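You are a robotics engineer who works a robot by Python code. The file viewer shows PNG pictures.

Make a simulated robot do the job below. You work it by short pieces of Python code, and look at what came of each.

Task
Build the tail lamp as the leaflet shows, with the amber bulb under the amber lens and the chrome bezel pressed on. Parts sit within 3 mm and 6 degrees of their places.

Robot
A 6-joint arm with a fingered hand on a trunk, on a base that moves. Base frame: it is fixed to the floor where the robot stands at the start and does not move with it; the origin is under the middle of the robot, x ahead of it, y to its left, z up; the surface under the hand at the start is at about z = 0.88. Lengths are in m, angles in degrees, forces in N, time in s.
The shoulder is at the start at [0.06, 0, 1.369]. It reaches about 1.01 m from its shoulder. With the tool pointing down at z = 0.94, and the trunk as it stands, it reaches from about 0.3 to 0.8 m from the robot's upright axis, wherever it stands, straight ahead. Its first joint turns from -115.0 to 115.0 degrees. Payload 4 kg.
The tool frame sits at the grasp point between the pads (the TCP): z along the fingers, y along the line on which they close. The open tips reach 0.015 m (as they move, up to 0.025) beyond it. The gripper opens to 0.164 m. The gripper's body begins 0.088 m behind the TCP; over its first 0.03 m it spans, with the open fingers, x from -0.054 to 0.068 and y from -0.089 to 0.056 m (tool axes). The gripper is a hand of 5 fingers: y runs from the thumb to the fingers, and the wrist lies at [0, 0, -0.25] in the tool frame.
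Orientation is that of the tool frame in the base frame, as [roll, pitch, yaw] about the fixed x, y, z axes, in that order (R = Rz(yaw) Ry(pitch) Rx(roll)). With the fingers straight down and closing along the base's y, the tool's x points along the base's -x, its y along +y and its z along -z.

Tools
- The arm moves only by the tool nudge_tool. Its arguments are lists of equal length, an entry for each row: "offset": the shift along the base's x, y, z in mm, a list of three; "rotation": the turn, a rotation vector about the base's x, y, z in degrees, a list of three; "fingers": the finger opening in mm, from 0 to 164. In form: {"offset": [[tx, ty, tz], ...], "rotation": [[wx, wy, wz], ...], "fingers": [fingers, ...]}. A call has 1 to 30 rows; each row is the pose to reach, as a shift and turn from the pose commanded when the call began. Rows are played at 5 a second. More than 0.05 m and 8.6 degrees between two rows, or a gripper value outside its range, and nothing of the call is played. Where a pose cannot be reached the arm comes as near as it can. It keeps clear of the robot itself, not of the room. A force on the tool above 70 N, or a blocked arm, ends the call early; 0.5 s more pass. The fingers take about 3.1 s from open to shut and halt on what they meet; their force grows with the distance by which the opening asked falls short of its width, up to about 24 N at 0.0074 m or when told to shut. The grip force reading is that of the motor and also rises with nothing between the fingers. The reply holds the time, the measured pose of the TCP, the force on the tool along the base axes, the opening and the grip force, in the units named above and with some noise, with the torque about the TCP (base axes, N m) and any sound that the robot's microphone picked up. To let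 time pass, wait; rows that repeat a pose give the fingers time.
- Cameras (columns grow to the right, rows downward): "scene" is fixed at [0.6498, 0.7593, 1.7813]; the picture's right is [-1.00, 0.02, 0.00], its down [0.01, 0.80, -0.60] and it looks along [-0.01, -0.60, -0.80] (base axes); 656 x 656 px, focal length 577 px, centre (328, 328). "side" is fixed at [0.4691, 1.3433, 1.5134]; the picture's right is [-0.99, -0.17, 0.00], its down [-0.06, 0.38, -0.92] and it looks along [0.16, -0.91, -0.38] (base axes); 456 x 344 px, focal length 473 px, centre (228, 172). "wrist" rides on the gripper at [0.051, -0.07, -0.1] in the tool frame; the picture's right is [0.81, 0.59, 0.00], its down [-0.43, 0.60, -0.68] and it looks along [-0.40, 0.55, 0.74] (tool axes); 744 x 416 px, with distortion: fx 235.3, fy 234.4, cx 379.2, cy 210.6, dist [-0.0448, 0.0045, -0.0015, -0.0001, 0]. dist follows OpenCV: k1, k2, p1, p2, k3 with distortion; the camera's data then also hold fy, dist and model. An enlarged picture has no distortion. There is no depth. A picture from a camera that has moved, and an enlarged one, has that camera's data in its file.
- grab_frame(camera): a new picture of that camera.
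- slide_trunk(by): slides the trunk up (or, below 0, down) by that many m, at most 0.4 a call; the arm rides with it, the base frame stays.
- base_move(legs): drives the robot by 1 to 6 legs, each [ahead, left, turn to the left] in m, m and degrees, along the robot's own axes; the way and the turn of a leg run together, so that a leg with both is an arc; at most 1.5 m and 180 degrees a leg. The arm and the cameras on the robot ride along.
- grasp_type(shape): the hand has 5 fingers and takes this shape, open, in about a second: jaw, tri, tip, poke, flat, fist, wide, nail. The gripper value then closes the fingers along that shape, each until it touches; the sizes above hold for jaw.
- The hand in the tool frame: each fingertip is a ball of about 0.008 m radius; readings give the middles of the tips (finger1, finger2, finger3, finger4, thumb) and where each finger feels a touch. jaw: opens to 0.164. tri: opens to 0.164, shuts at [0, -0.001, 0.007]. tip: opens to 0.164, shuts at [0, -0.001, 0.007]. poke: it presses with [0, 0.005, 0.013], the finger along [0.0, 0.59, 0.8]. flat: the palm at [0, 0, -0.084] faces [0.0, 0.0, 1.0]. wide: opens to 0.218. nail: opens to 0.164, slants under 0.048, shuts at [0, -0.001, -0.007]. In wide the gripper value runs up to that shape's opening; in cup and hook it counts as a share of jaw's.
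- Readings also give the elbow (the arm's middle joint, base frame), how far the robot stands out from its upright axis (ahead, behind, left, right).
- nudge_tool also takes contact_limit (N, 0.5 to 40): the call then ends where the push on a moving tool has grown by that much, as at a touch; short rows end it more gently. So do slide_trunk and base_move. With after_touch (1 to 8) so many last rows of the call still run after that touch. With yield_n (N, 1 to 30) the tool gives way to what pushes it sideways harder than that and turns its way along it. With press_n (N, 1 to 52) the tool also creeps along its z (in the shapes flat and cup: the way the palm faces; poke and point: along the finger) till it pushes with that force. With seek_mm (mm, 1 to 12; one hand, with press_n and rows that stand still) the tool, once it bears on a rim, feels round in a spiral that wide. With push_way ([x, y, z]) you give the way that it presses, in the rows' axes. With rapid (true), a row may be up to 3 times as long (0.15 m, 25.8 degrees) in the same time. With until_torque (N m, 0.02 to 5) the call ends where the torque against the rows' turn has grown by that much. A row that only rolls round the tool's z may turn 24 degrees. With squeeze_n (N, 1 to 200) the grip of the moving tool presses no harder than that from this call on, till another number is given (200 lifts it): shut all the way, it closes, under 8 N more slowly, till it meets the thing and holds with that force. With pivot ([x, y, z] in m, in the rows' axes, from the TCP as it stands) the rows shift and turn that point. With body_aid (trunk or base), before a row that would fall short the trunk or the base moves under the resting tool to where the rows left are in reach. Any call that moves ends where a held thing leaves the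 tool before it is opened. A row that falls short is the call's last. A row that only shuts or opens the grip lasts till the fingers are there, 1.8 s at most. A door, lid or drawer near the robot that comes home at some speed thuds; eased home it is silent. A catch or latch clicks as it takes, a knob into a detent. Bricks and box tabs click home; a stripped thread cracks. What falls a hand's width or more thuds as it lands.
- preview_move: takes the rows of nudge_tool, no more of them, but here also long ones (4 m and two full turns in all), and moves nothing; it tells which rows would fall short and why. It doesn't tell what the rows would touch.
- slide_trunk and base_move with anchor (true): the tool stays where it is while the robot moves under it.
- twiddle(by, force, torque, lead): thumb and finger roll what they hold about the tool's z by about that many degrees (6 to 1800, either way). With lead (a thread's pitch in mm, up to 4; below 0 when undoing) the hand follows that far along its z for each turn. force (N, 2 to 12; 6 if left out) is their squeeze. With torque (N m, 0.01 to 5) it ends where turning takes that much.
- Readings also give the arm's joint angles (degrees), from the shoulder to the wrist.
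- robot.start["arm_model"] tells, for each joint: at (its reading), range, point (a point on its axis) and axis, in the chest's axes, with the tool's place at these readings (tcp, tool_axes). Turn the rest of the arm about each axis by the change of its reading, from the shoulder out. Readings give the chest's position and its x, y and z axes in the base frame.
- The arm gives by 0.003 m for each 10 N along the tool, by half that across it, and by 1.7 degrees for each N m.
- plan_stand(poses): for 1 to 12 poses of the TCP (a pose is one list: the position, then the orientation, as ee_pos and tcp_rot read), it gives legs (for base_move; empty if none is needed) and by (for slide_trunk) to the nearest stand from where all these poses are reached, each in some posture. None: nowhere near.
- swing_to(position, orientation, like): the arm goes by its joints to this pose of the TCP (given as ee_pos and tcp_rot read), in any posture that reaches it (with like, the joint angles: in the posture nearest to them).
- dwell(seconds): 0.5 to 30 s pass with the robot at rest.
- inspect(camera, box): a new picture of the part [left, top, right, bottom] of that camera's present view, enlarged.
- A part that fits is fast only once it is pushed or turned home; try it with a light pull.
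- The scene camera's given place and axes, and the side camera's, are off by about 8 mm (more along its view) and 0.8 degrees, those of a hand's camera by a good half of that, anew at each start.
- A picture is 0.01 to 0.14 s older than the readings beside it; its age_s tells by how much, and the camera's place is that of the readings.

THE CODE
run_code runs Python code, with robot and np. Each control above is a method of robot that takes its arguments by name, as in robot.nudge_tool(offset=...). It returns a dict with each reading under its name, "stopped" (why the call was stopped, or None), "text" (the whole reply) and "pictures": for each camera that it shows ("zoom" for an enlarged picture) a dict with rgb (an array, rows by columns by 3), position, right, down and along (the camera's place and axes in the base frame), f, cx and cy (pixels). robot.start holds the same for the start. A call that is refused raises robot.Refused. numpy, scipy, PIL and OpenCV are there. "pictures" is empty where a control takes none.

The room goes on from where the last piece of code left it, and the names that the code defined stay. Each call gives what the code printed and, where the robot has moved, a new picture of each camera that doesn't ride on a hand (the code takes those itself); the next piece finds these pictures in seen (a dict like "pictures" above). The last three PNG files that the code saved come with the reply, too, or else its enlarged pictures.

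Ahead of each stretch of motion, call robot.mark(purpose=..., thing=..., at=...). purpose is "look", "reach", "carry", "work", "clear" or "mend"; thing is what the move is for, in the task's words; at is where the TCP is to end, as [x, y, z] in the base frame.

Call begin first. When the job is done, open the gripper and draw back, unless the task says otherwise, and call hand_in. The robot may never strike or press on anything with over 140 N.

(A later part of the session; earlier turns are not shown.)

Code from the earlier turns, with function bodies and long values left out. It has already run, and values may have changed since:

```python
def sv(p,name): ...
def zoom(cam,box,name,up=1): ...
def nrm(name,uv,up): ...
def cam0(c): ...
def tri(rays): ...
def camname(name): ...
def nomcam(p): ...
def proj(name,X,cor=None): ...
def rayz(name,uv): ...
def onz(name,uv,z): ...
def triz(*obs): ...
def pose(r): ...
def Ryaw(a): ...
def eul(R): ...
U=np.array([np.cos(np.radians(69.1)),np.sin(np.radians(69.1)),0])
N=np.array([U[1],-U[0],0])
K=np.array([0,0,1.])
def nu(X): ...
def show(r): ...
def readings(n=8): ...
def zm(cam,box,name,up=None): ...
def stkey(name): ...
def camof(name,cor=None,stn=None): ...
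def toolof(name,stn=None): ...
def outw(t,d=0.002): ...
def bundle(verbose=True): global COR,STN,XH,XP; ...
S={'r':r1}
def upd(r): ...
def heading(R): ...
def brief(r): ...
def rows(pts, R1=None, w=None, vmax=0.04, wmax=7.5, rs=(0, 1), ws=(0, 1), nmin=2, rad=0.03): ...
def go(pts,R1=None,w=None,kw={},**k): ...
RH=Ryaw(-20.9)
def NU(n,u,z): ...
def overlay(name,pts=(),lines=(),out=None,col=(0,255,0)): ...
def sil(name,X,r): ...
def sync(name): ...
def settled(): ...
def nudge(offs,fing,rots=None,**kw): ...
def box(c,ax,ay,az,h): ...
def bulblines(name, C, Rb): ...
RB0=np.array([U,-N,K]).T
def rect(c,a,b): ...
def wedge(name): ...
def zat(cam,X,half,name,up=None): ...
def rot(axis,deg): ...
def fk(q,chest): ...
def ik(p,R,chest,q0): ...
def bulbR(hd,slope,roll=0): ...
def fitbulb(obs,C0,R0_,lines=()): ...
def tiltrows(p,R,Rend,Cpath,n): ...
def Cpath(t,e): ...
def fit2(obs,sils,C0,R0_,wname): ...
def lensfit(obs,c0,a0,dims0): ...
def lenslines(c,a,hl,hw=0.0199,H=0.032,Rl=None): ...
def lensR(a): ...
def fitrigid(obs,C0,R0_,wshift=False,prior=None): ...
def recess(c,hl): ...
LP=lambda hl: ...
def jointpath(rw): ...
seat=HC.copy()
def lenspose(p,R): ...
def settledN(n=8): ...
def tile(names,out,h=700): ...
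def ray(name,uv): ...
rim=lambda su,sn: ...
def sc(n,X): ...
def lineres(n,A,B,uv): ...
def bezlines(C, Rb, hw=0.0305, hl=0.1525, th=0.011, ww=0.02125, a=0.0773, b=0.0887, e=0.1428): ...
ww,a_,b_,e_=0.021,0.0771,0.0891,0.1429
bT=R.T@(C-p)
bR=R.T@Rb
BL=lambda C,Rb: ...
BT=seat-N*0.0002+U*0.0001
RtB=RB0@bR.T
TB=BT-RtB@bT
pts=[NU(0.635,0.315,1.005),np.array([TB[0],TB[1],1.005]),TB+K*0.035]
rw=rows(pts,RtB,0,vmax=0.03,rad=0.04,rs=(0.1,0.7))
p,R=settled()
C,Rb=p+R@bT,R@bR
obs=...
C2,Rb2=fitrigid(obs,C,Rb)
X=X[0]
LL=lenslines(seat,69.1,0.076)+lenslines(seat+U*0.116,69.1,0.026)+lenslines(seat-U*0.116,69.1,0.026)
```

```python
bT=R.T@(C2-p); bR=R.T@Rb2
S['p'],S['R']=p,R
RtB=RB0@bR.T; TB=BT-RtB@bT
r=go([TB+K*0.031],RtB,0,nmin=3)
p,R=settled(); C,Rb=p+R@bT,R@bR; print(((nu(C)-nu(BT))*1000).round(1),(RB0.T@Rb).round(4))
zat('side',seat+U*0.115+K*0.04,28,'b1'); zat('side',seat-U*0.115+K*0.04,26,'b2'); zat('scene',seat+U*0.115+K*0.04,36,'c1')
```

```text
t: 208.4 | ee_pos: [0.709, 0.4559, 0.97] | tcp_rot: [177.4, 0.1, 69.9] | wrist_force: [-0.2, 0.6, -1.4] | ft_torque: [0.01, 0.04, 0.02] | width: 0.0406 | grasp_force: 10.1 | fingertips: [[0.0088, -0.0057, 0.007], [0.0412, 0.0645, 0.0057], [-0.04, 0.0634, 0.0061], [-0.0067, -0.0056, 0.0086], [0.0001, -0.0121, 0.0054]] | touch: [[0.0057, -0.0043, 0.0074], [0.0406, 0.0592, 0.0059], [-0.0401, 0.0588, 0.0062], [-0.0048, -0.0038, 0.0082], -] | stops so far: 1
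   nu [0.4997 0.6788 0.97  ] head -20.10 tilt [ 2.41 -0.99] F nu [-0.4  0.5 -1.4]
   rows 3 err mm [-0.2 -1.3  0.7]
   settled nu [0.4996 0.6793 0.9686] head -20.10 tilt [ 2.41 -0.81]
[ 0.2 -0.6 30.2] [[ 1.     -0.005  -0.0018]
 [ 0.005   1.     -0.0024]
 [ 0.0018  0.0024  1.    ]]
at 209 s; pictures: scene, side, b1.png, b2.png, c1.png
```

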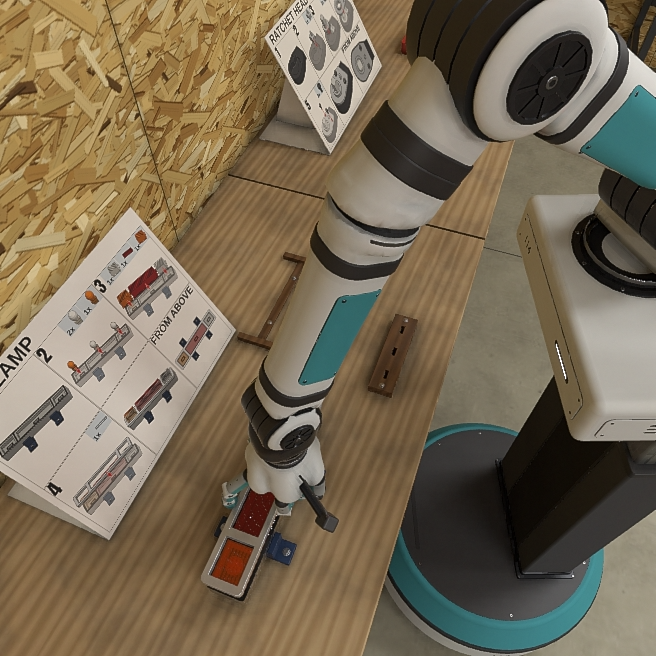

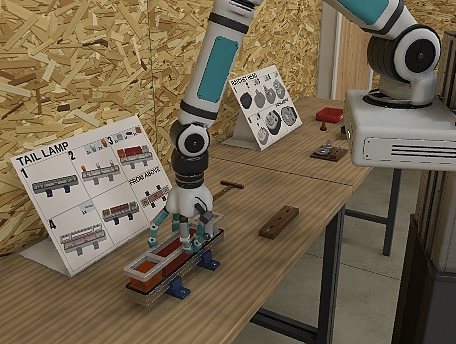

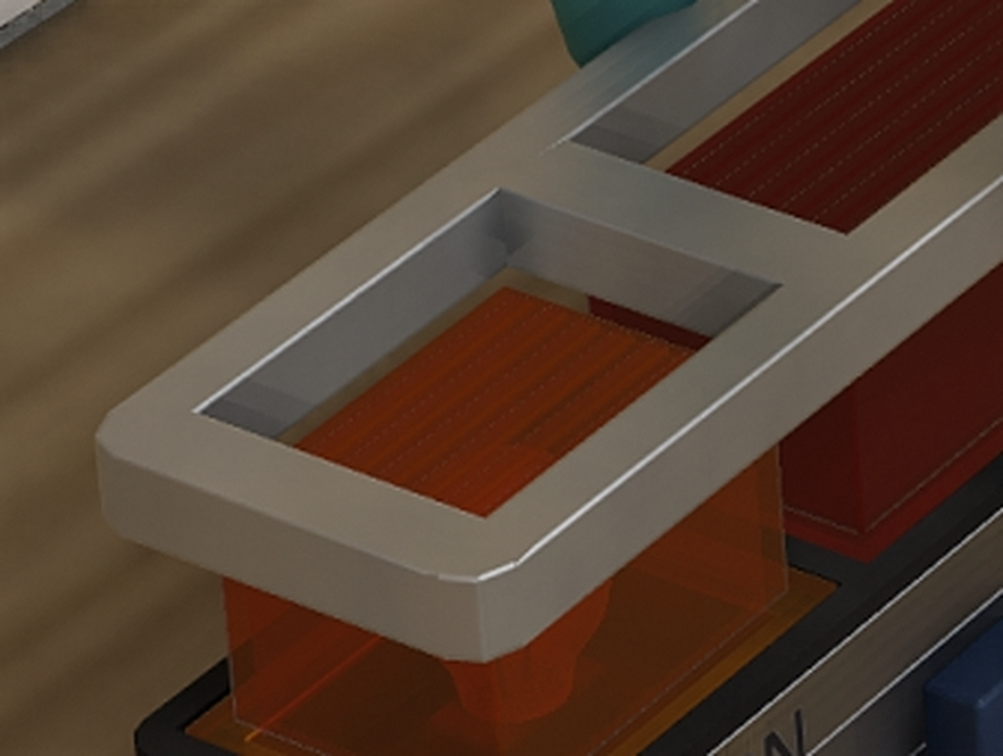

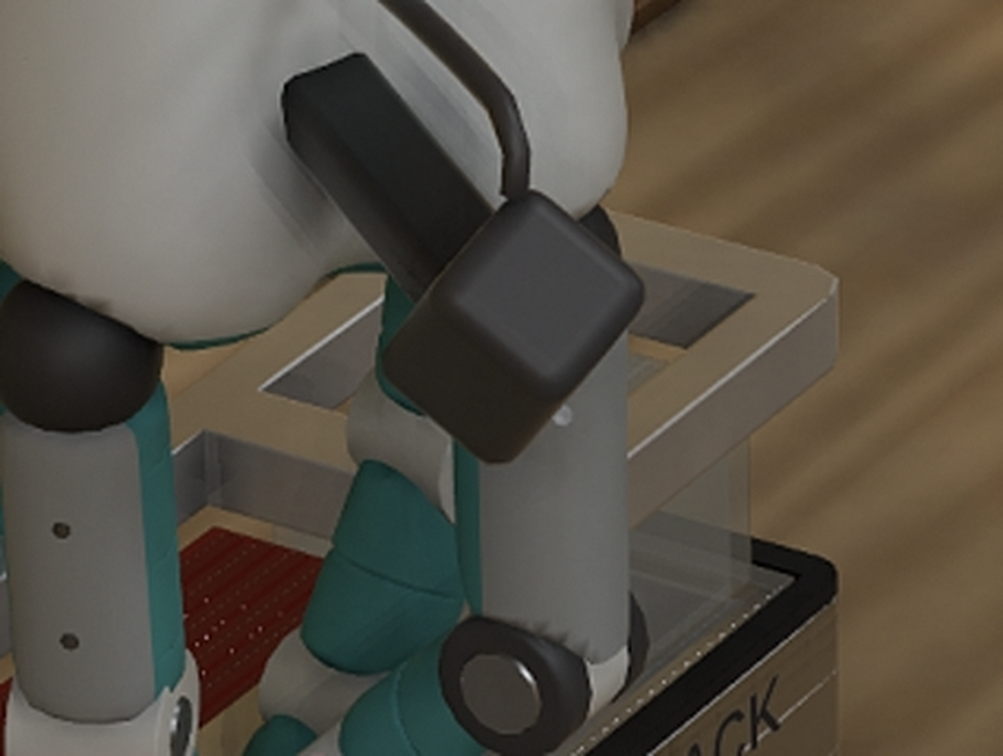

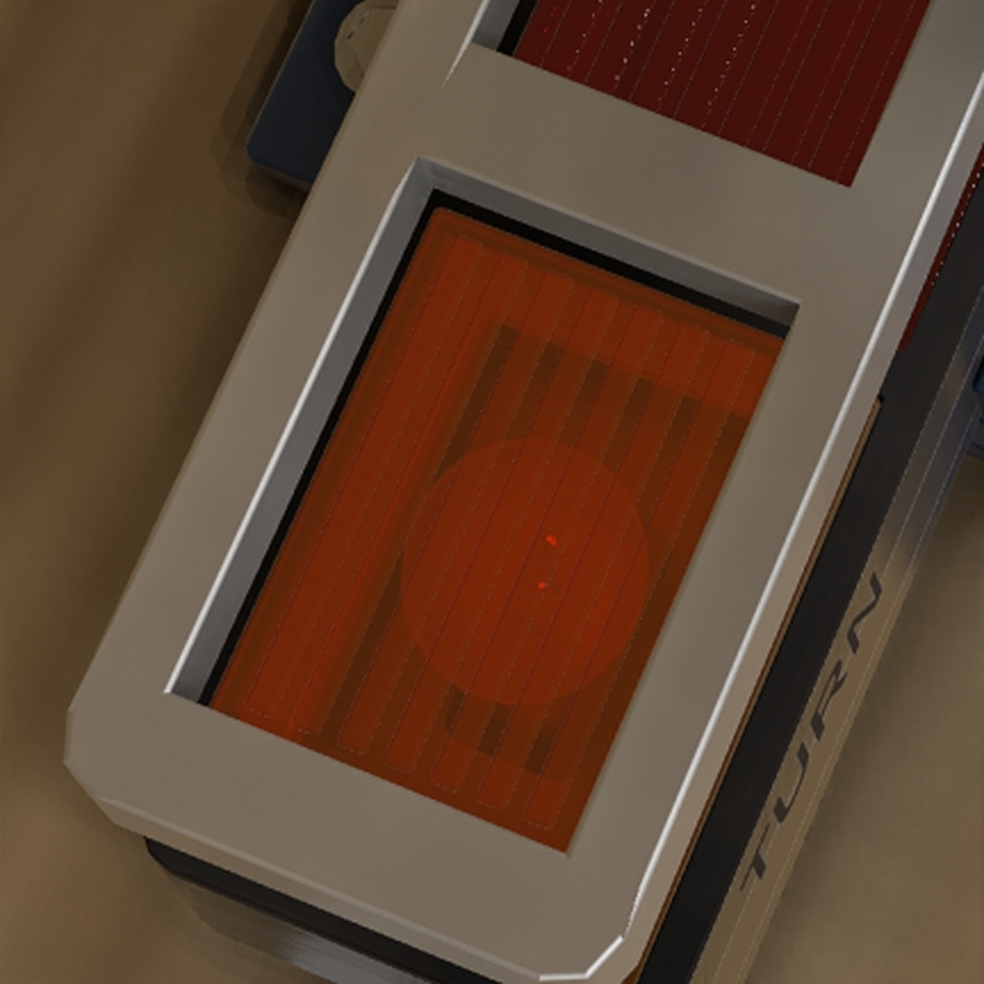

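```python
obs=[('b1',(196,411),(e_,-ww,0)),('b1',(485,518),(e_,ww,0)),('b1',(499,188),(b_,-ww,0)),('b1',(782,284),(b_,ww,0)),('b1',(567,139),(a_,-ww,0)),('b1',(847,235),(a_,ww,0)),
 ('b2',(204,431),(-a_,-ww,0)),('b2',(260,389),(-b_,-ww,0)),('b2',(756,294),(-e_,ww,0)),
 ('c1',(167,691),(e_,-ww,0)),('c1',(567,854),(e_,ww,0)),('c1',(418,157),(b_,-ww,0)),('c1',(800,305),(b_,ww,0)),('c1',(470,41),(a_,-ww,0)),('c1',(851,186),(a_,ww,0))]
C2,Rb2=fitrigid(obs,C,Rb); print(((nu(C2)-nu(seat))*1000).round(2),(RB0.T@Rb2).round(4))
for su in (1,-1): print(su,((nu(C2+Rb2@np.array([su*0.116,0,-0.011]))-nu(seat))*1000).round(2))
```

```text
res mm max 0.53 wrist shift [ 0.  0. -0.]
[-0.26 -0.12 44.94] [[ 1.     -0.0038 -0.0002]
 [ 0.0038  1.     -0.0009]
 [ 0.0003  0.0009  1.    ]]
1 [ -0.71 115.88  33.97]
-1 [   0.18 -116.12   33.91]
at 209 s; pictures: none, as the robot has not moved
```

```python
bT=R.T@(C2-p); bR=R.T@Rb2; S['p'],S['R']=p,R
d=N*0.00015+U*0.0001
zs=[0.0008,0.002,0.004,0.007,0.011,0.015,0.019,0.023,0.026,0.028,0.0295,0.031,0.032,0.033]
r=nudge([d-K*z for z in zs],0,[K*-0.22]*len(zs),contact_limit=3.5)
print(r['text'][-200:])
p,R=settled(); C,Rb=p+R@bT,R@bR; print(((nu(C)-nu(BT))*1000).round(1),(RB0.T@Rb).round(4))
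zat('side',seat+U*0.115+K*0.012,28,'b1'); zat('side',seat-U*0.115+K*0.012,26,'b2'); zat('scene',seat+U*0.115+K*0.02,36,'c1')
```

```text
STOPPED: stopped in row 14: the force on the tool changed by as much as was asked; the commanded pose now lies on the row's line, as far along as the tool got
t: 214.8 | ee_pos: [0.7084, 0.4578, 0.9389] | tcp_rot: [177.1, 0.0, 69.4] | wrist_force: [-1.0, -0.7, 0.7] | ft_torque: [0.03, 0.0, 0.0] | width: 0.0408 | grasp_force: 10.4 | fingertips: [[0.0088, -0.0057, 0.007], [0.0408, 0.0639, 0.0056], [-0.04, 0.0634, 0.0061], [-0.0067, -0.0056, 0.0086], [0.0001, -0.0121, 0.0054]] | touch: [[0.0063, -0.0041, 0.0069], [0.0405, 0.0585, 0.0064], [-0.0405, 0.0585, 0.0058], [-0.0042, -0.0031, 0.0087], -] | stops so far: 1 | stopped in row 14: the force on the tool changed by as much as was asked; the commanded pose now lies on the row's line, as far along as the tool got
   nu [0.4985 0.6804 0.9389] head -20.60 tilt [ 2.71 -1.02] F nu [-0.7 -1.   0.7]
, -0.0017], [0.0014, 0.0017, 1.0]]
stops so far: 1
stopped in row 14: the force on the tool changed by as much as was asked; the commanded pose now lies on the row's line, as far along as the tool got
   settled nu [0.501  0.6805 0.9385] head -20.60 tilt [ 2.68 -1.02]
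[1.3 0.7 1. ] [[ 1.     0.005  0.001]
 [-0.005  1.     0.005]
 [-0.001 -0.005  1.   ]]
at 216 s; pictures: scene, side, b1.png, b2.png, c1.png
```

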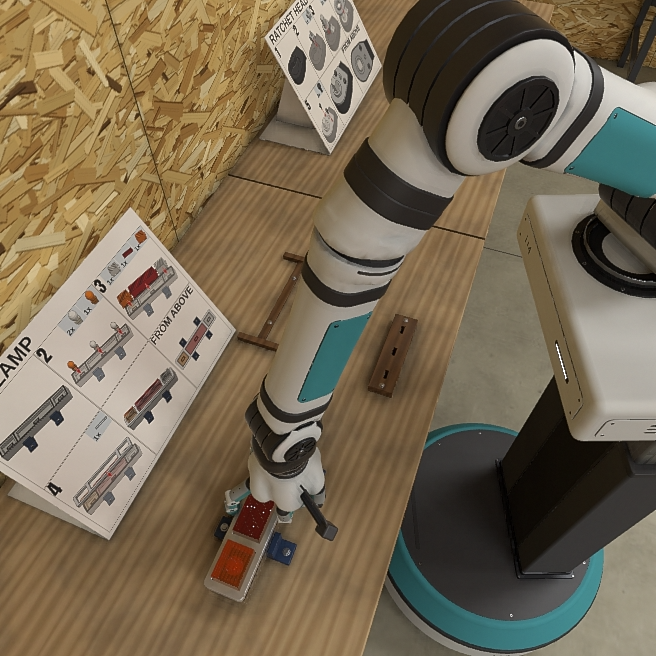

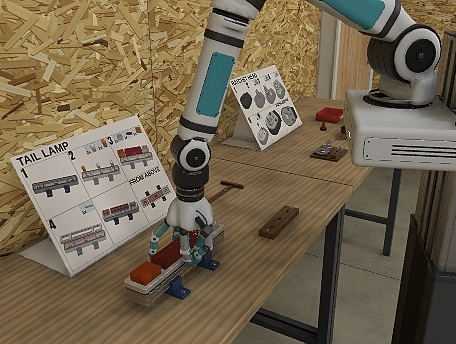

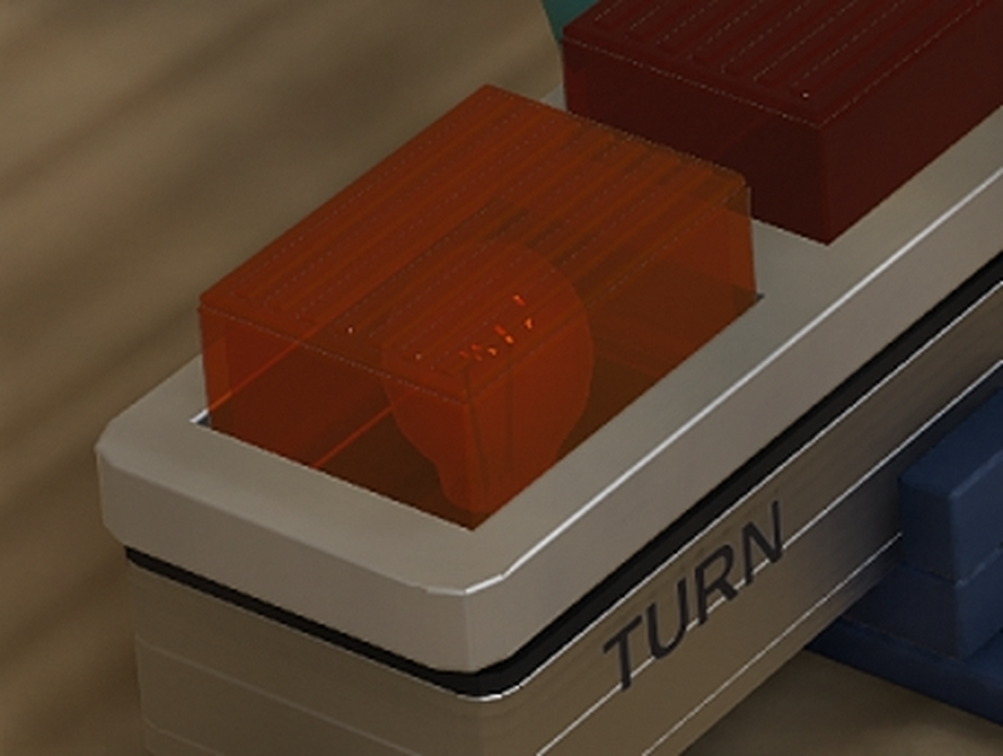

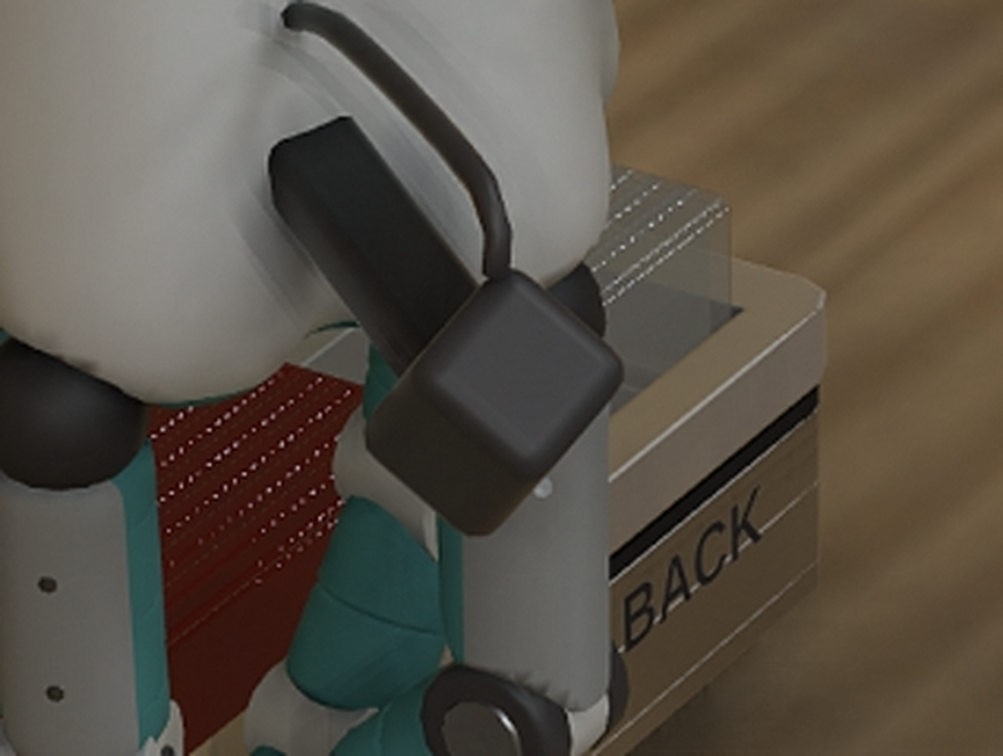

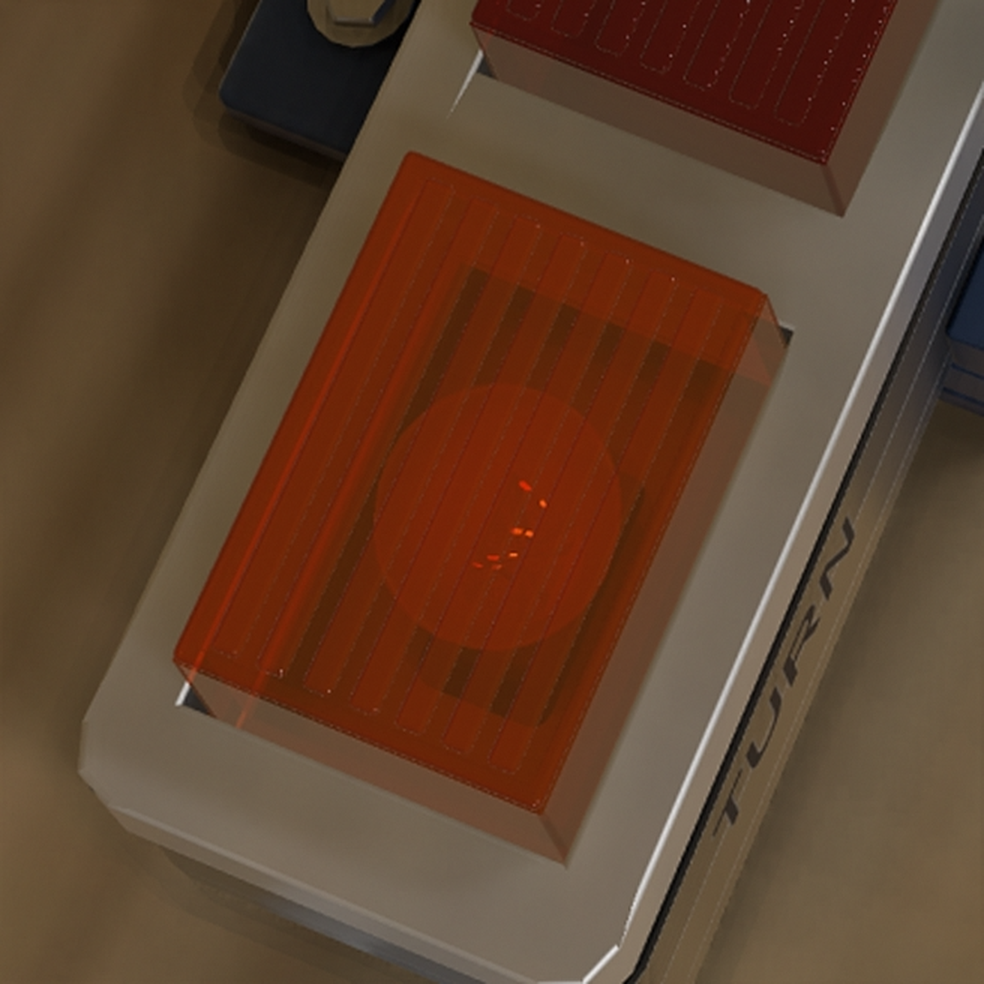

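```python
obs=[('b1',(192,421),(e_,-ww,0)),('b1',(473,530),(e_,ww,0)),('b1',(766,295),(b_,ww,0)),('b1',(829,246),(a_,ww,0)),('b2',(744,308),(-e_,ww,0)),
 ('c1',(178,703),(e_,-ww,0)),('c1',(567,865),(e_,ww,0)),('c1',(796,327),(b_,ww,0)),('c1',(473,70),(a_,-ww,0)),('c1',(843,217),(a_,ww,0))]
C3,Rb3=fitrigid(obs,C,Rb,prior=(0.003,1)); print(((nu(C3)-nu(seat))*1000).round(2),(RB0.T@Rb3).round(4))
S['p'],S['R']=p,R
robot.mark(purpose='work',thing='chrome bezel',at=(p-K*0.002).tolist())
zs=np.arange(1,11)*0.0009
r=nudge([-K*z for z in zs],0,contact_limit=16,squeeze_n=16)
print({k:v for k,v in r.items() if k in('sound','sounds','stopped')}); print(r['text'])
p,R=settled()
zat('side',seat+U*0.115+K*0.012,28,'b1'); zat('side',seat-U*0.115+K*0.012,26,'b2'); zat('side',seat+K*0.012,28,'b3')
```

```text
res mm max 0.43 wrist shift [-0.  0. -0.]
[ 0.18  0.07 15.29] [[ 1.      0.0035  0.0006]
 [-0.0035  1.      0.0058]
 [-0.0006 -0.0058  1.    ]]
STOPPED: stopped in row 10: the force on the tool changed by as much as was asked; the commanded pose now lies on the row's line, as far along as the tool got
t: 218.7 | ee_pos: [0.711, 0.4586, 0.9377] | tcp_rot: [176.9, 0.1, 69.4] | wrist_force: [-3.6, 0.5, 3.7] | ft_torque: [0.03, -0.13, 0.03] | width: 0.0406 | grasp_force: 16.5 | fingertips: [[0.0074, -0.0052, 0.0068], [0.0395, 0.0636, 0.0057], [-0.039, 0.0628, 0.0058], [-0.0071, -0.0051, 0.0081], [0.0004, -0.0108, 0.0036]] | touch: [[0.0064, -0.0043, 0.0061], [0.0401, 0.0578, 0.007], [-0.0395, 0.0579, 0.0062], [-0.0051, -0.0041, 0.0072], -] | heard: snap | stops so far: 1 | stopped in row 10: the force on the tool changed by as much as was asked; the commanded pose now lies on the row's line, as far along as the tool got
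   nu [0.5006 0.6821 0.9377] head -20.59 tilt [ 2.87 -1.18] F nu [-3.5 -0.8  3.7]
{'stopped': "stopped in row 10: the force on the tool changed by as much as was asked; the commanded pose now lies on the row's line, as far along as the tool got"}
t: 218.7
ee_pos: [0.711, 0.4586, 0.9377]
tcp_rot: [176.9, 0.1, 69.4]
wrist_force: [-3.6, 0.5, 3.7]
ft_torque: [0.03, -0.13, 0.03]
width: 0.0406
grasp_force: 16.5
shape: jaw
fingertips: [[0.0074, -0.0052, 0.0068], [0.0395, 0.0636, 0.0057], [-0.039, 0.0628, 0.0058], [-0.0071, -0.0051, 0.0081], [0.0004, -0.0108, 0.0036]]
touch: [[0.0064, -0.0043, 0.0061], [0.0401, 0.0578, 0.007], [-0.0395, 0.0579, 0.0062], [-0.0051, -0.0041, 0.0072], -]
joint angles: [-24.4, 51.1, 0.0, 110.6, -8.3, 16.2, 52.8]
elbow: [0.5459, 0.3934, 1.5599]
joints allow a turn about the tool's z of: [120.0, -220.0]
trunk travel left (down, up): [-0.897, 0.093]
robot x, y, heading: [0.2132, 0.2738, -0.0]
stands out: [0.587, 0.322, 0.309, 0.309]
chest position: [0.2152, 0.2728, 1.3671]
chest axes: [[1.0, -0.0019, -0.0009], [0.0019, 1.0, -0.0017], [0.0009, 0.0017, 1.0]]
heard: snap
stops so far: 1
stopped in row 10: the force on the tool changed by as much as was asked; the commanded pose now lies on the row's line, as far along as the tool got
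   settled nu [0.4991 0.6806 0.9376] head -20.60 tilt [ 2.91 -1.2 ]
at 220 s; pictures: scene, side, b1.png, b2.png, b3.png
```

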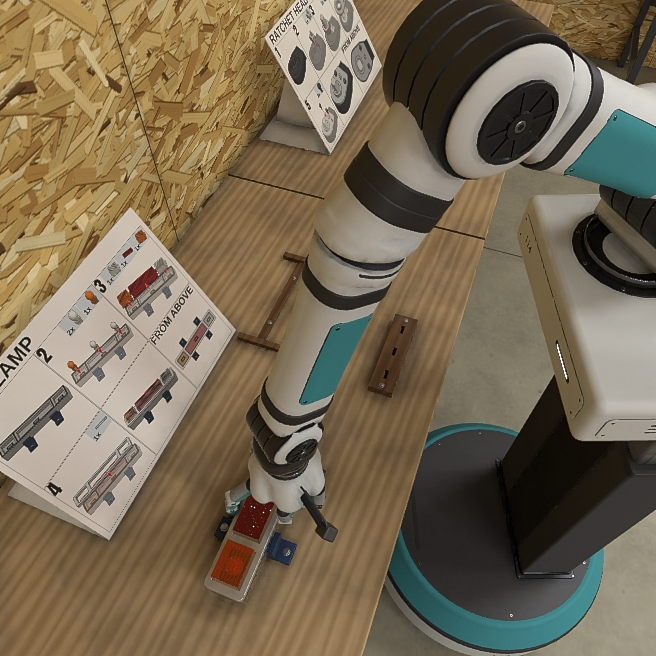

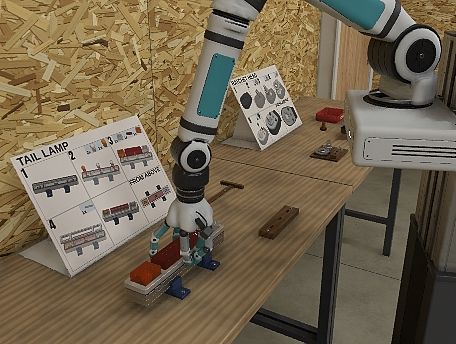

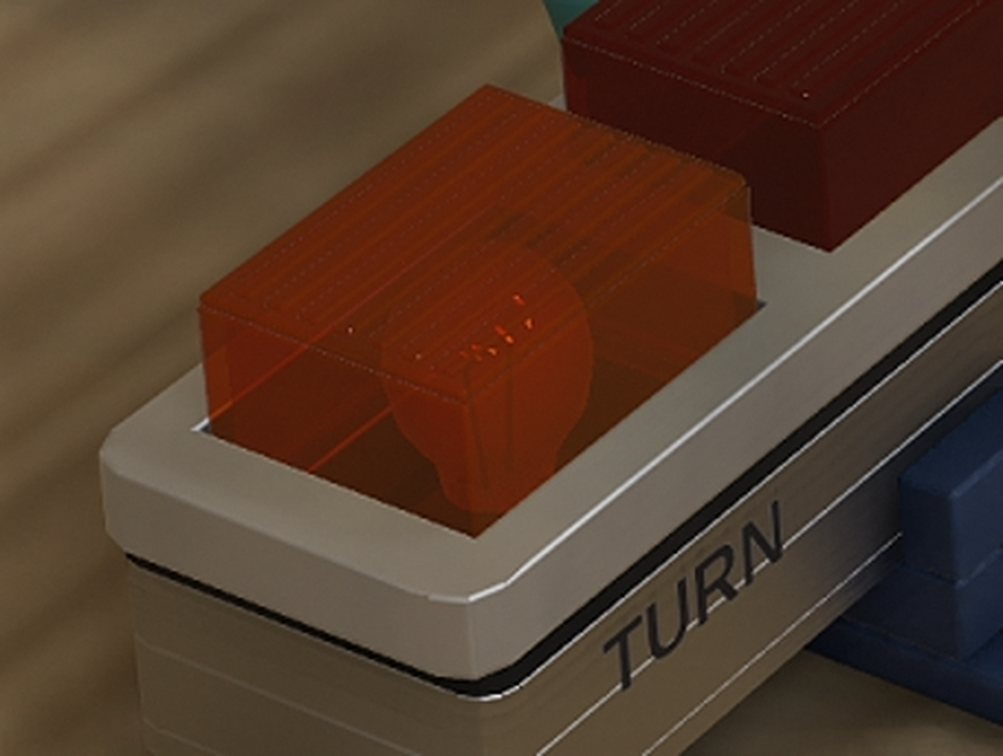

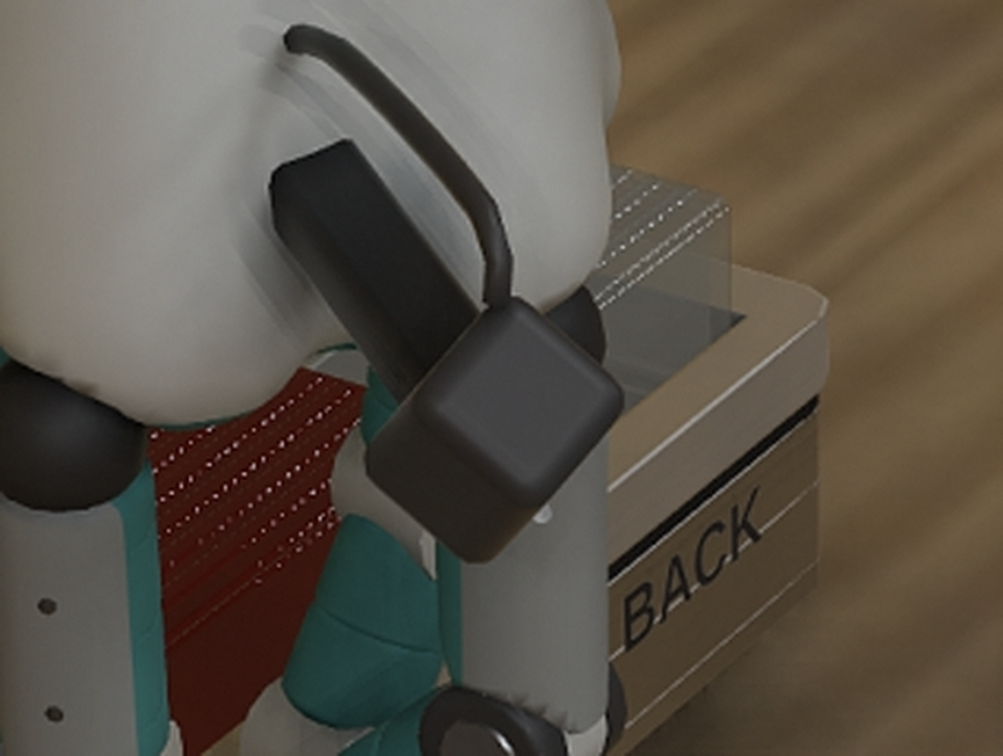

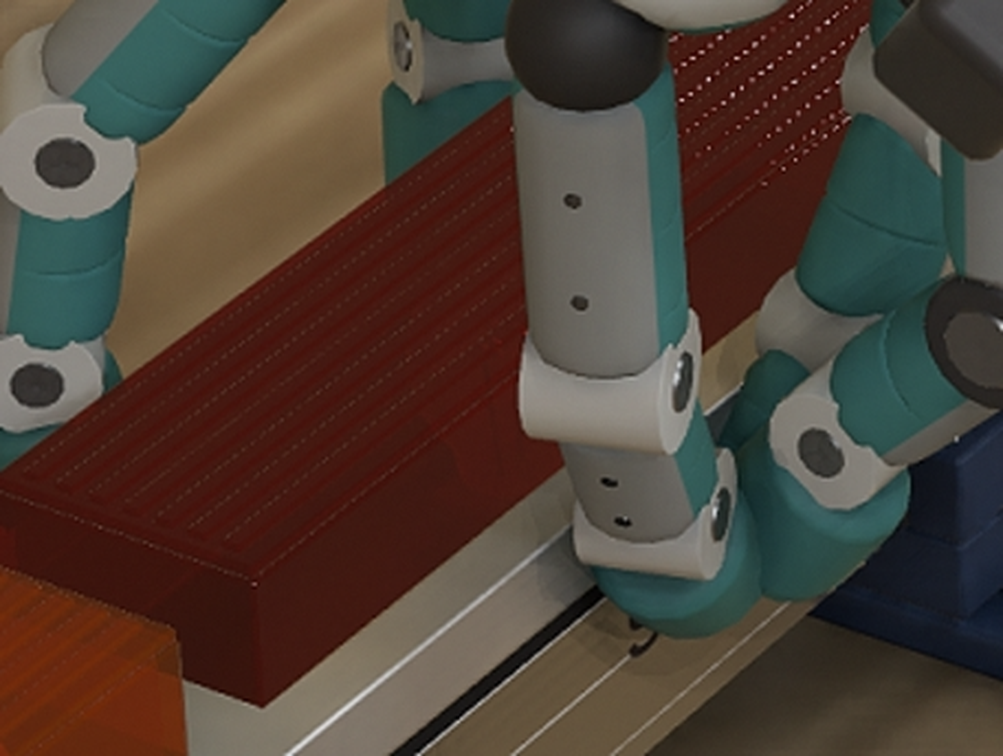

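```python
S['p'],S['R']=p,R
d=-N*0.0006
r=nudge([d*0.5+K*0.001,d+K*0.0019,d+K*0.0026,d+K*0.0032,d+K*0.0032,d+K*0.0032],0)
p,R=settled()
zat('side',seat+U*0.115+K*0.012,28,'b1'); zat('side',seat-U*0.115+K*0.012,26,'b2')
```

```text
t: 222.8 | ee_pos: [0.7107, 0.4583, 0.9381] | tcp_rot: [176.9, 0.0, 69.5] | wrist_force: [0.8, 2.7, -3.5] | mean force: [1.85, 1.54, -2.51] | ft_torque: [0.04, 0.01, 0.04] | width: 0.0406 | grasp_force: 15.6 | fingertips: [[0.0073, -0.0055, 0.0076], [0.0395, 0.0636, 0.0057], [-0.039, 0.0628, 0.0058], [-0.0058, -0.0055, 0.0072], [0.0004, -0.0108, 0.0036]] | touch: [[0.0065, -0.0041, 0.0062], [0.0403, 0.0587, 0.0062], [-0.0387, 0.0577, 0.0059], [-0.0054, -0.0037, 0.0069], -] | stops so far: 1
   nu [0.5004 0.6817 0.9381] head -20.50 tilt [ 2.9  -1.09] F nu [-0.2  2.8 -3.5]
   settled nu [0.5006 0.6809 0.9378] head -20.46 tilt [ 2.86 -1.11]
at 223 s; pictures: scene, side, b1.png, b2.png
```

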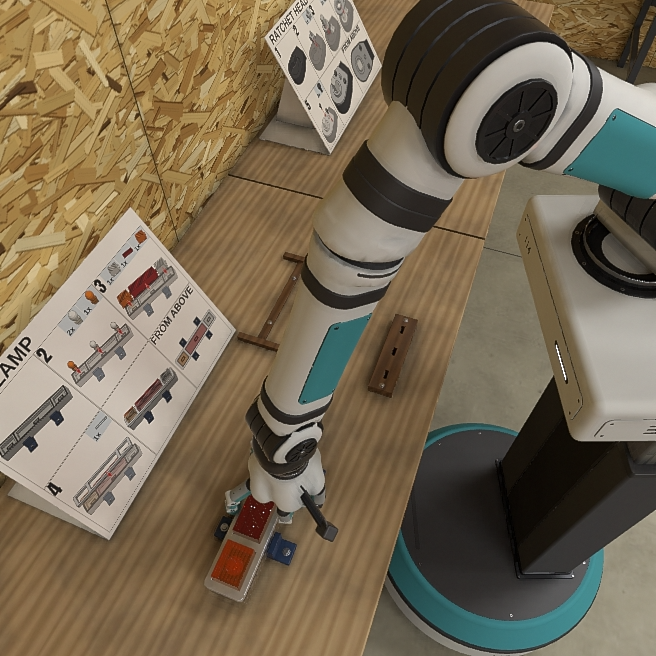

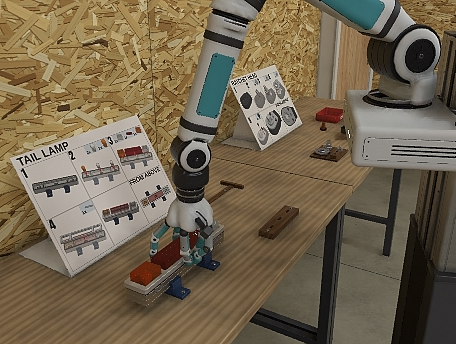

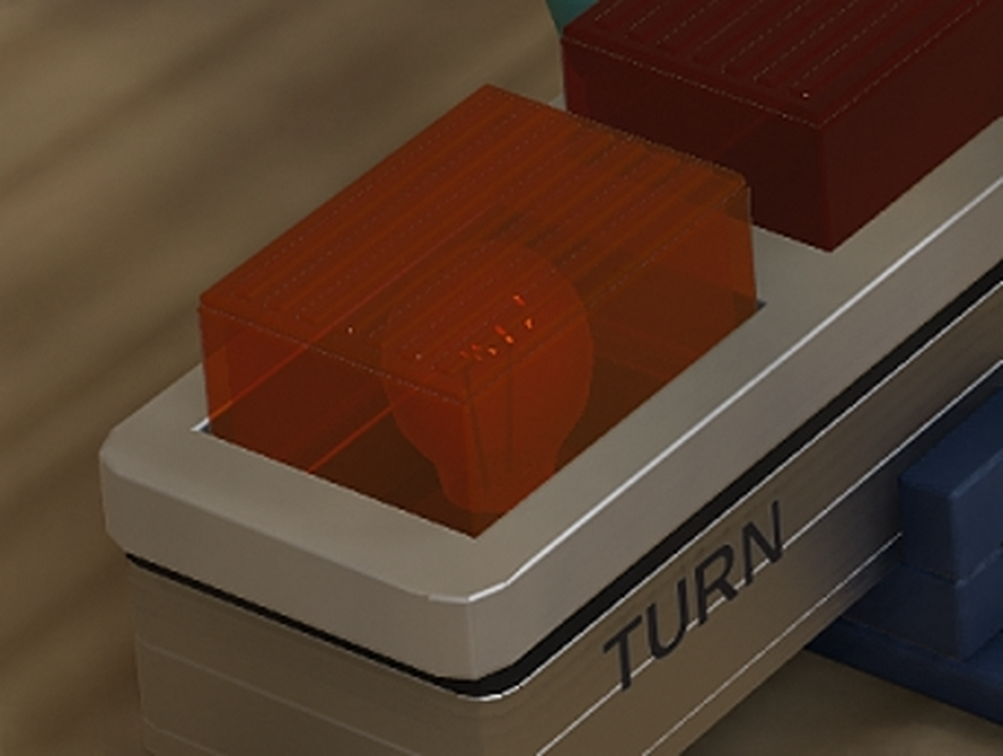

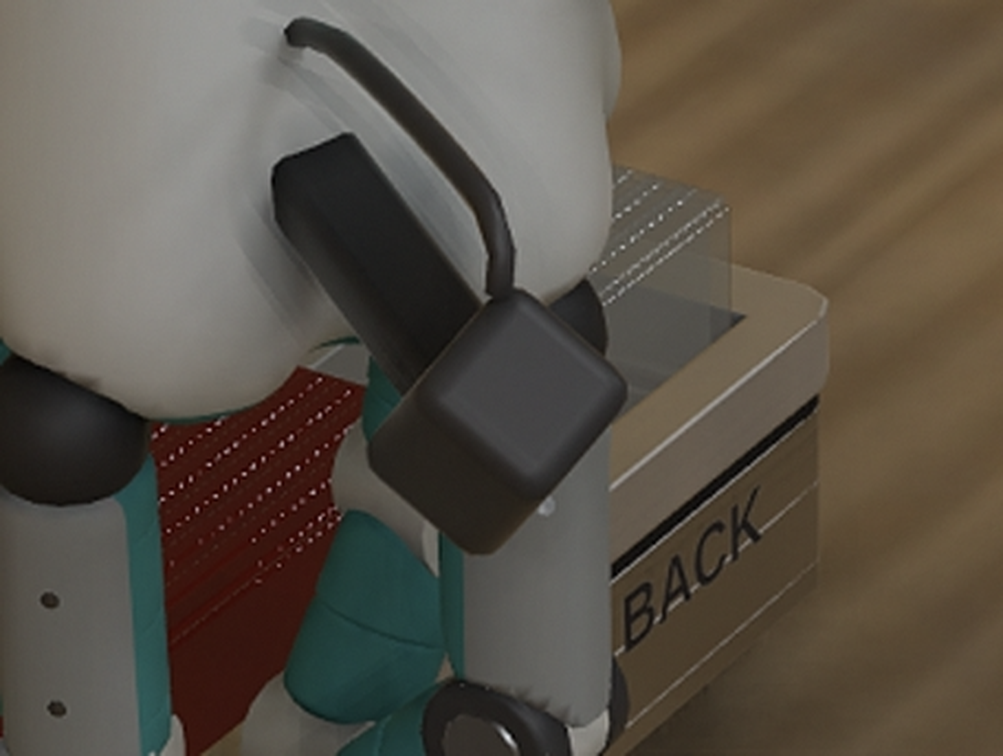

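```python
S['p'],S['R']=p,R
END=NU(0.43,0.60,1.10)
robot.mark(purpose='clear',thing='chrome bezel',at=END.tolist())
d=-K*0.0009-U*0.0003
r=nudge([d,d],[60,160])
if r['width']<0.15: r=nudge([np.zeros(3)],[160])
print(r.get('touch'),r['width'])
if r['width']>=0.15 and not r.get('touch'):
    r=go([S['p']+K*0.075,END],RH,160,vmax=0.035,rs=(0.3,1))
zat('side',seat+K*0.0,78,'f1'); zat('scene',seat+K*0.012,110,'f2')
```

```text
t: 231.0 | ee_pos: [0.7139, 0.4569, 0.939] | tcp_rot: [177.0, -0.2, 69.0] | wrist_force: [14.7, -6.3, -1.8] | ft_torque: [0.01, 0.1, -0.16] | width: 0.162 | grasp_force: 0.1 | fingertips: [[0.0906, -0.0192, 0.0051], [0.0642, 0.0593, 0.0065], [-0.0625, 0.0599, 0.0078], [-0.0948, -0.0136, 0.0036], [-0.0006, -0.0884, 0.0066]] | touch: [-, [0.0632, 0.0541, 0.0018], [-0.0608, 0.0538, 0.0026], -, -] | stops so far: 1
   nu [0.5039 0.6815 0.939 ] head -21.01 tilt [ 2.87 -0.89] F nu [16.  -0.6 -1.8]
[None, [0.0632, 0.0541, 0.0018], [-0.0608, 0.0538, 0.0026], None, None] 0.162
at 231 s; pictures: scene, side, f1.png, f2.png
```

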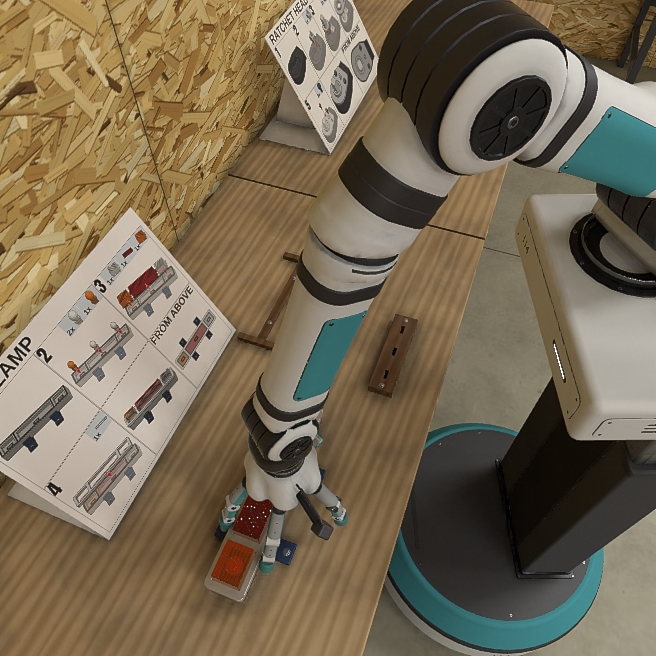

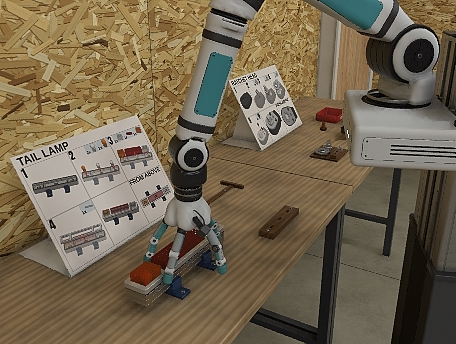

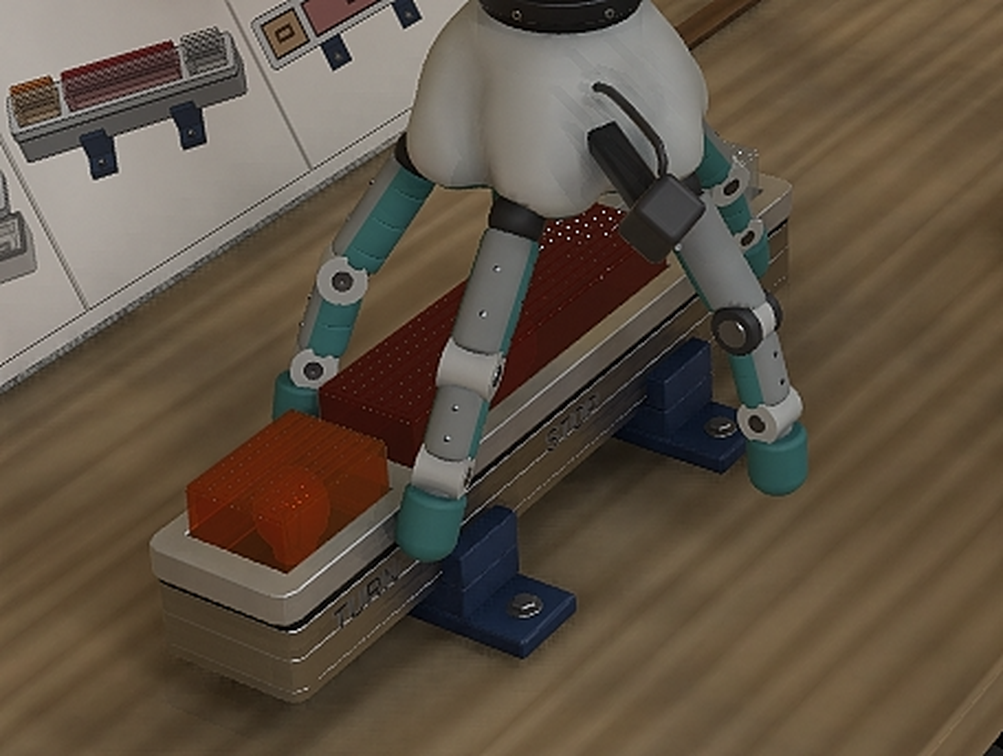

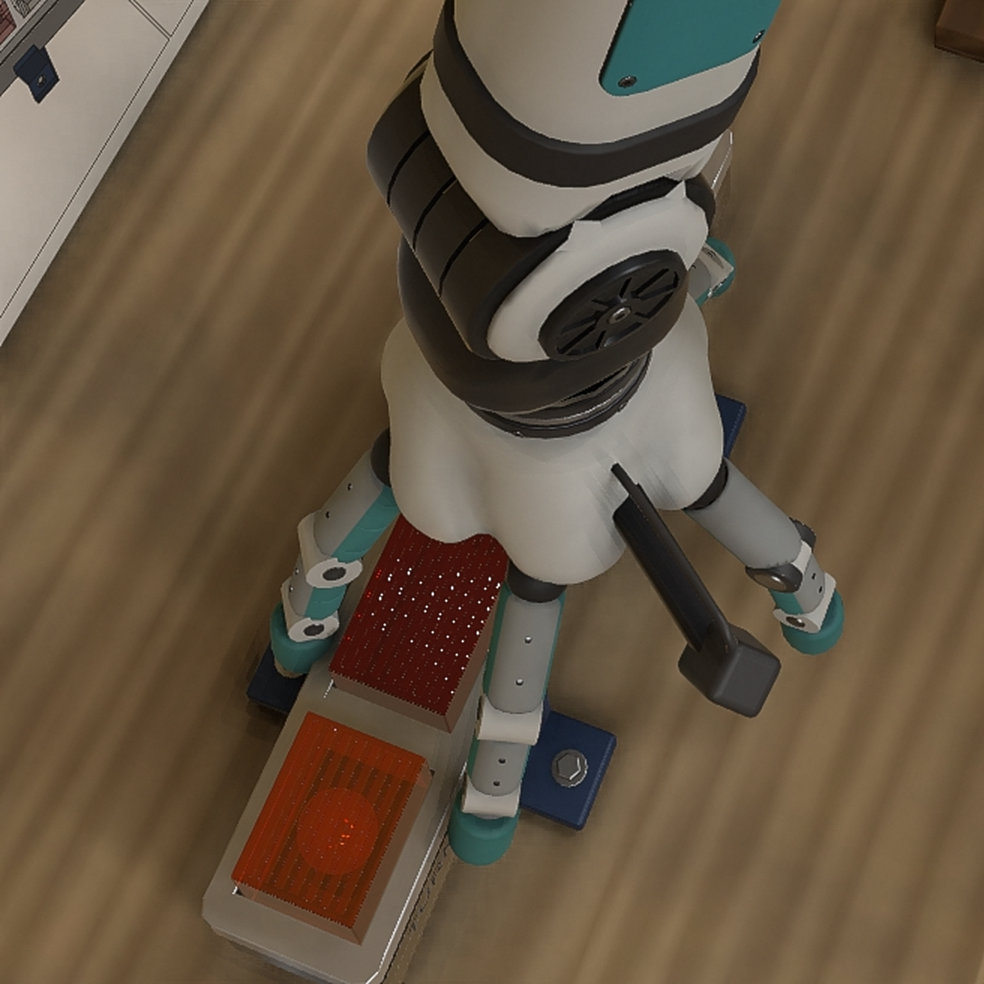

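```python
p,R=settled(); S['p'],S['R']=p,R
r=nudge([N*0.002,N*0.004,N*0.005],[164,164,164])
print(r.get('touch'))
```

```text
settled nu [0.5049 0.6819 0.9386] head -21.13 tilt [ 2.87 -0.87]
t: 232.7 | ee_pos: [0.7143, 0.4536, 0.9384] | tcp_rot: [177.2, 0.0, 69.4] | wrist_force: [0.2, 0.6, 0.1] | ft_torque: [0.0, 0.01, 0.0] | width: 0.1631 | grasp_force: 0.0 | fingertips: [[0.0855, -0.0277, 0.006], [0.053, 0.0725, 0.0071], [-0.0531, 0.072, 0.0076], [-0.0866, -0.0277, 0.0075], [-0.0001, -0.0903, 0.0063]] | stops so far: 1
   nu [0.5055 0.6786 0.9384] head -20.60 tilt [ 2.62 -0.98] F nu [-0.   0.6  0.1]
None
at 233 s; pictures: scene, side
```

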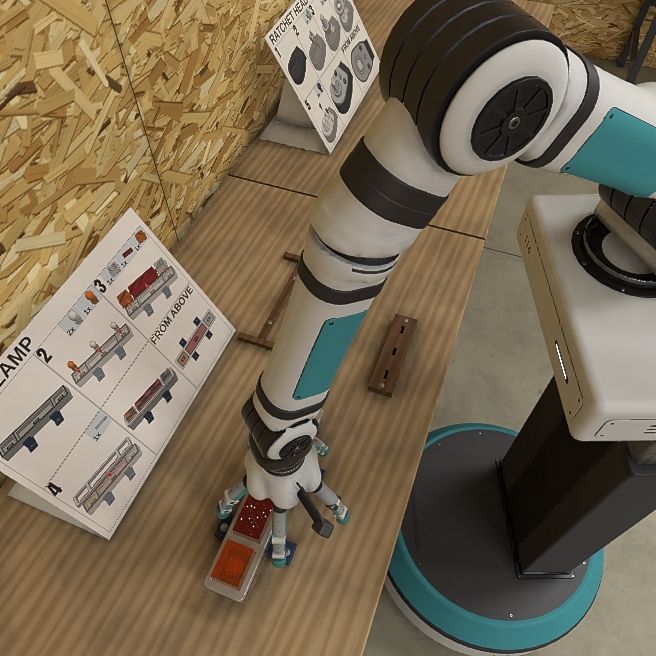

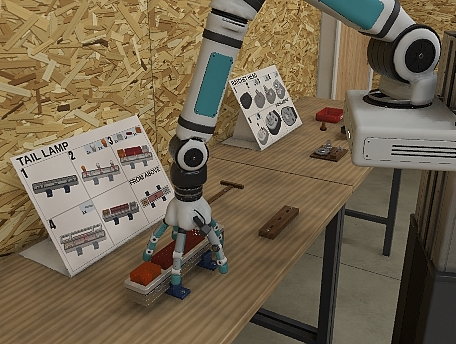

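```python
p,R=settled(); S['p'],S['R']=p,R
END=NU(0.44,0.50,1.10)
robot.mark(purpose='clear',thing='chrome bezel',at=END.tolist())
r=go([p+K*0.085,END],RH,164,vmax=0.035,rs=(0.3,1))
zat('side',seat+K*0.0,78,'f1'); zat('scene',seat+K*0.012,110,'f2'); zat('side',seat-U*0.115+K*0.012,26,'b2')
```

```text
settled nu [0.5047 0.6781 0.9382] head -20.55 tilt [ 2.62 -0.93]
t: 235.6 | ee_pos: [0.59, 0.3111, 1.1006] | tcp_rot: [180.0, -0.1, 69.0] | wrist_force: [-0.6, 0.5, 0.4] | ft_torque: [-0.01, 0.01, 0.0] | width: 0.1631 | grasp_force: 0.1 | fingertips: [[0.0855, -0.0277, 0.006], [0.053, 0.0725, 0.0071], [-0.0531, 0.072, 0.0076], [-0.0866, -0.0277, 0.0075], [-0.0001, -0.0903, 0.0063]] | stops so far: 1
   nu [0.4402 0.5011 1.1006] head -21.00 tilt [0.04 0.09] F nu [-0.7  0.3  0.4]
   rows 12 err mm [0.6 1.  0.6]
at 236 s; pictures: scene, side, f1.png, f2.png, b2.png
```

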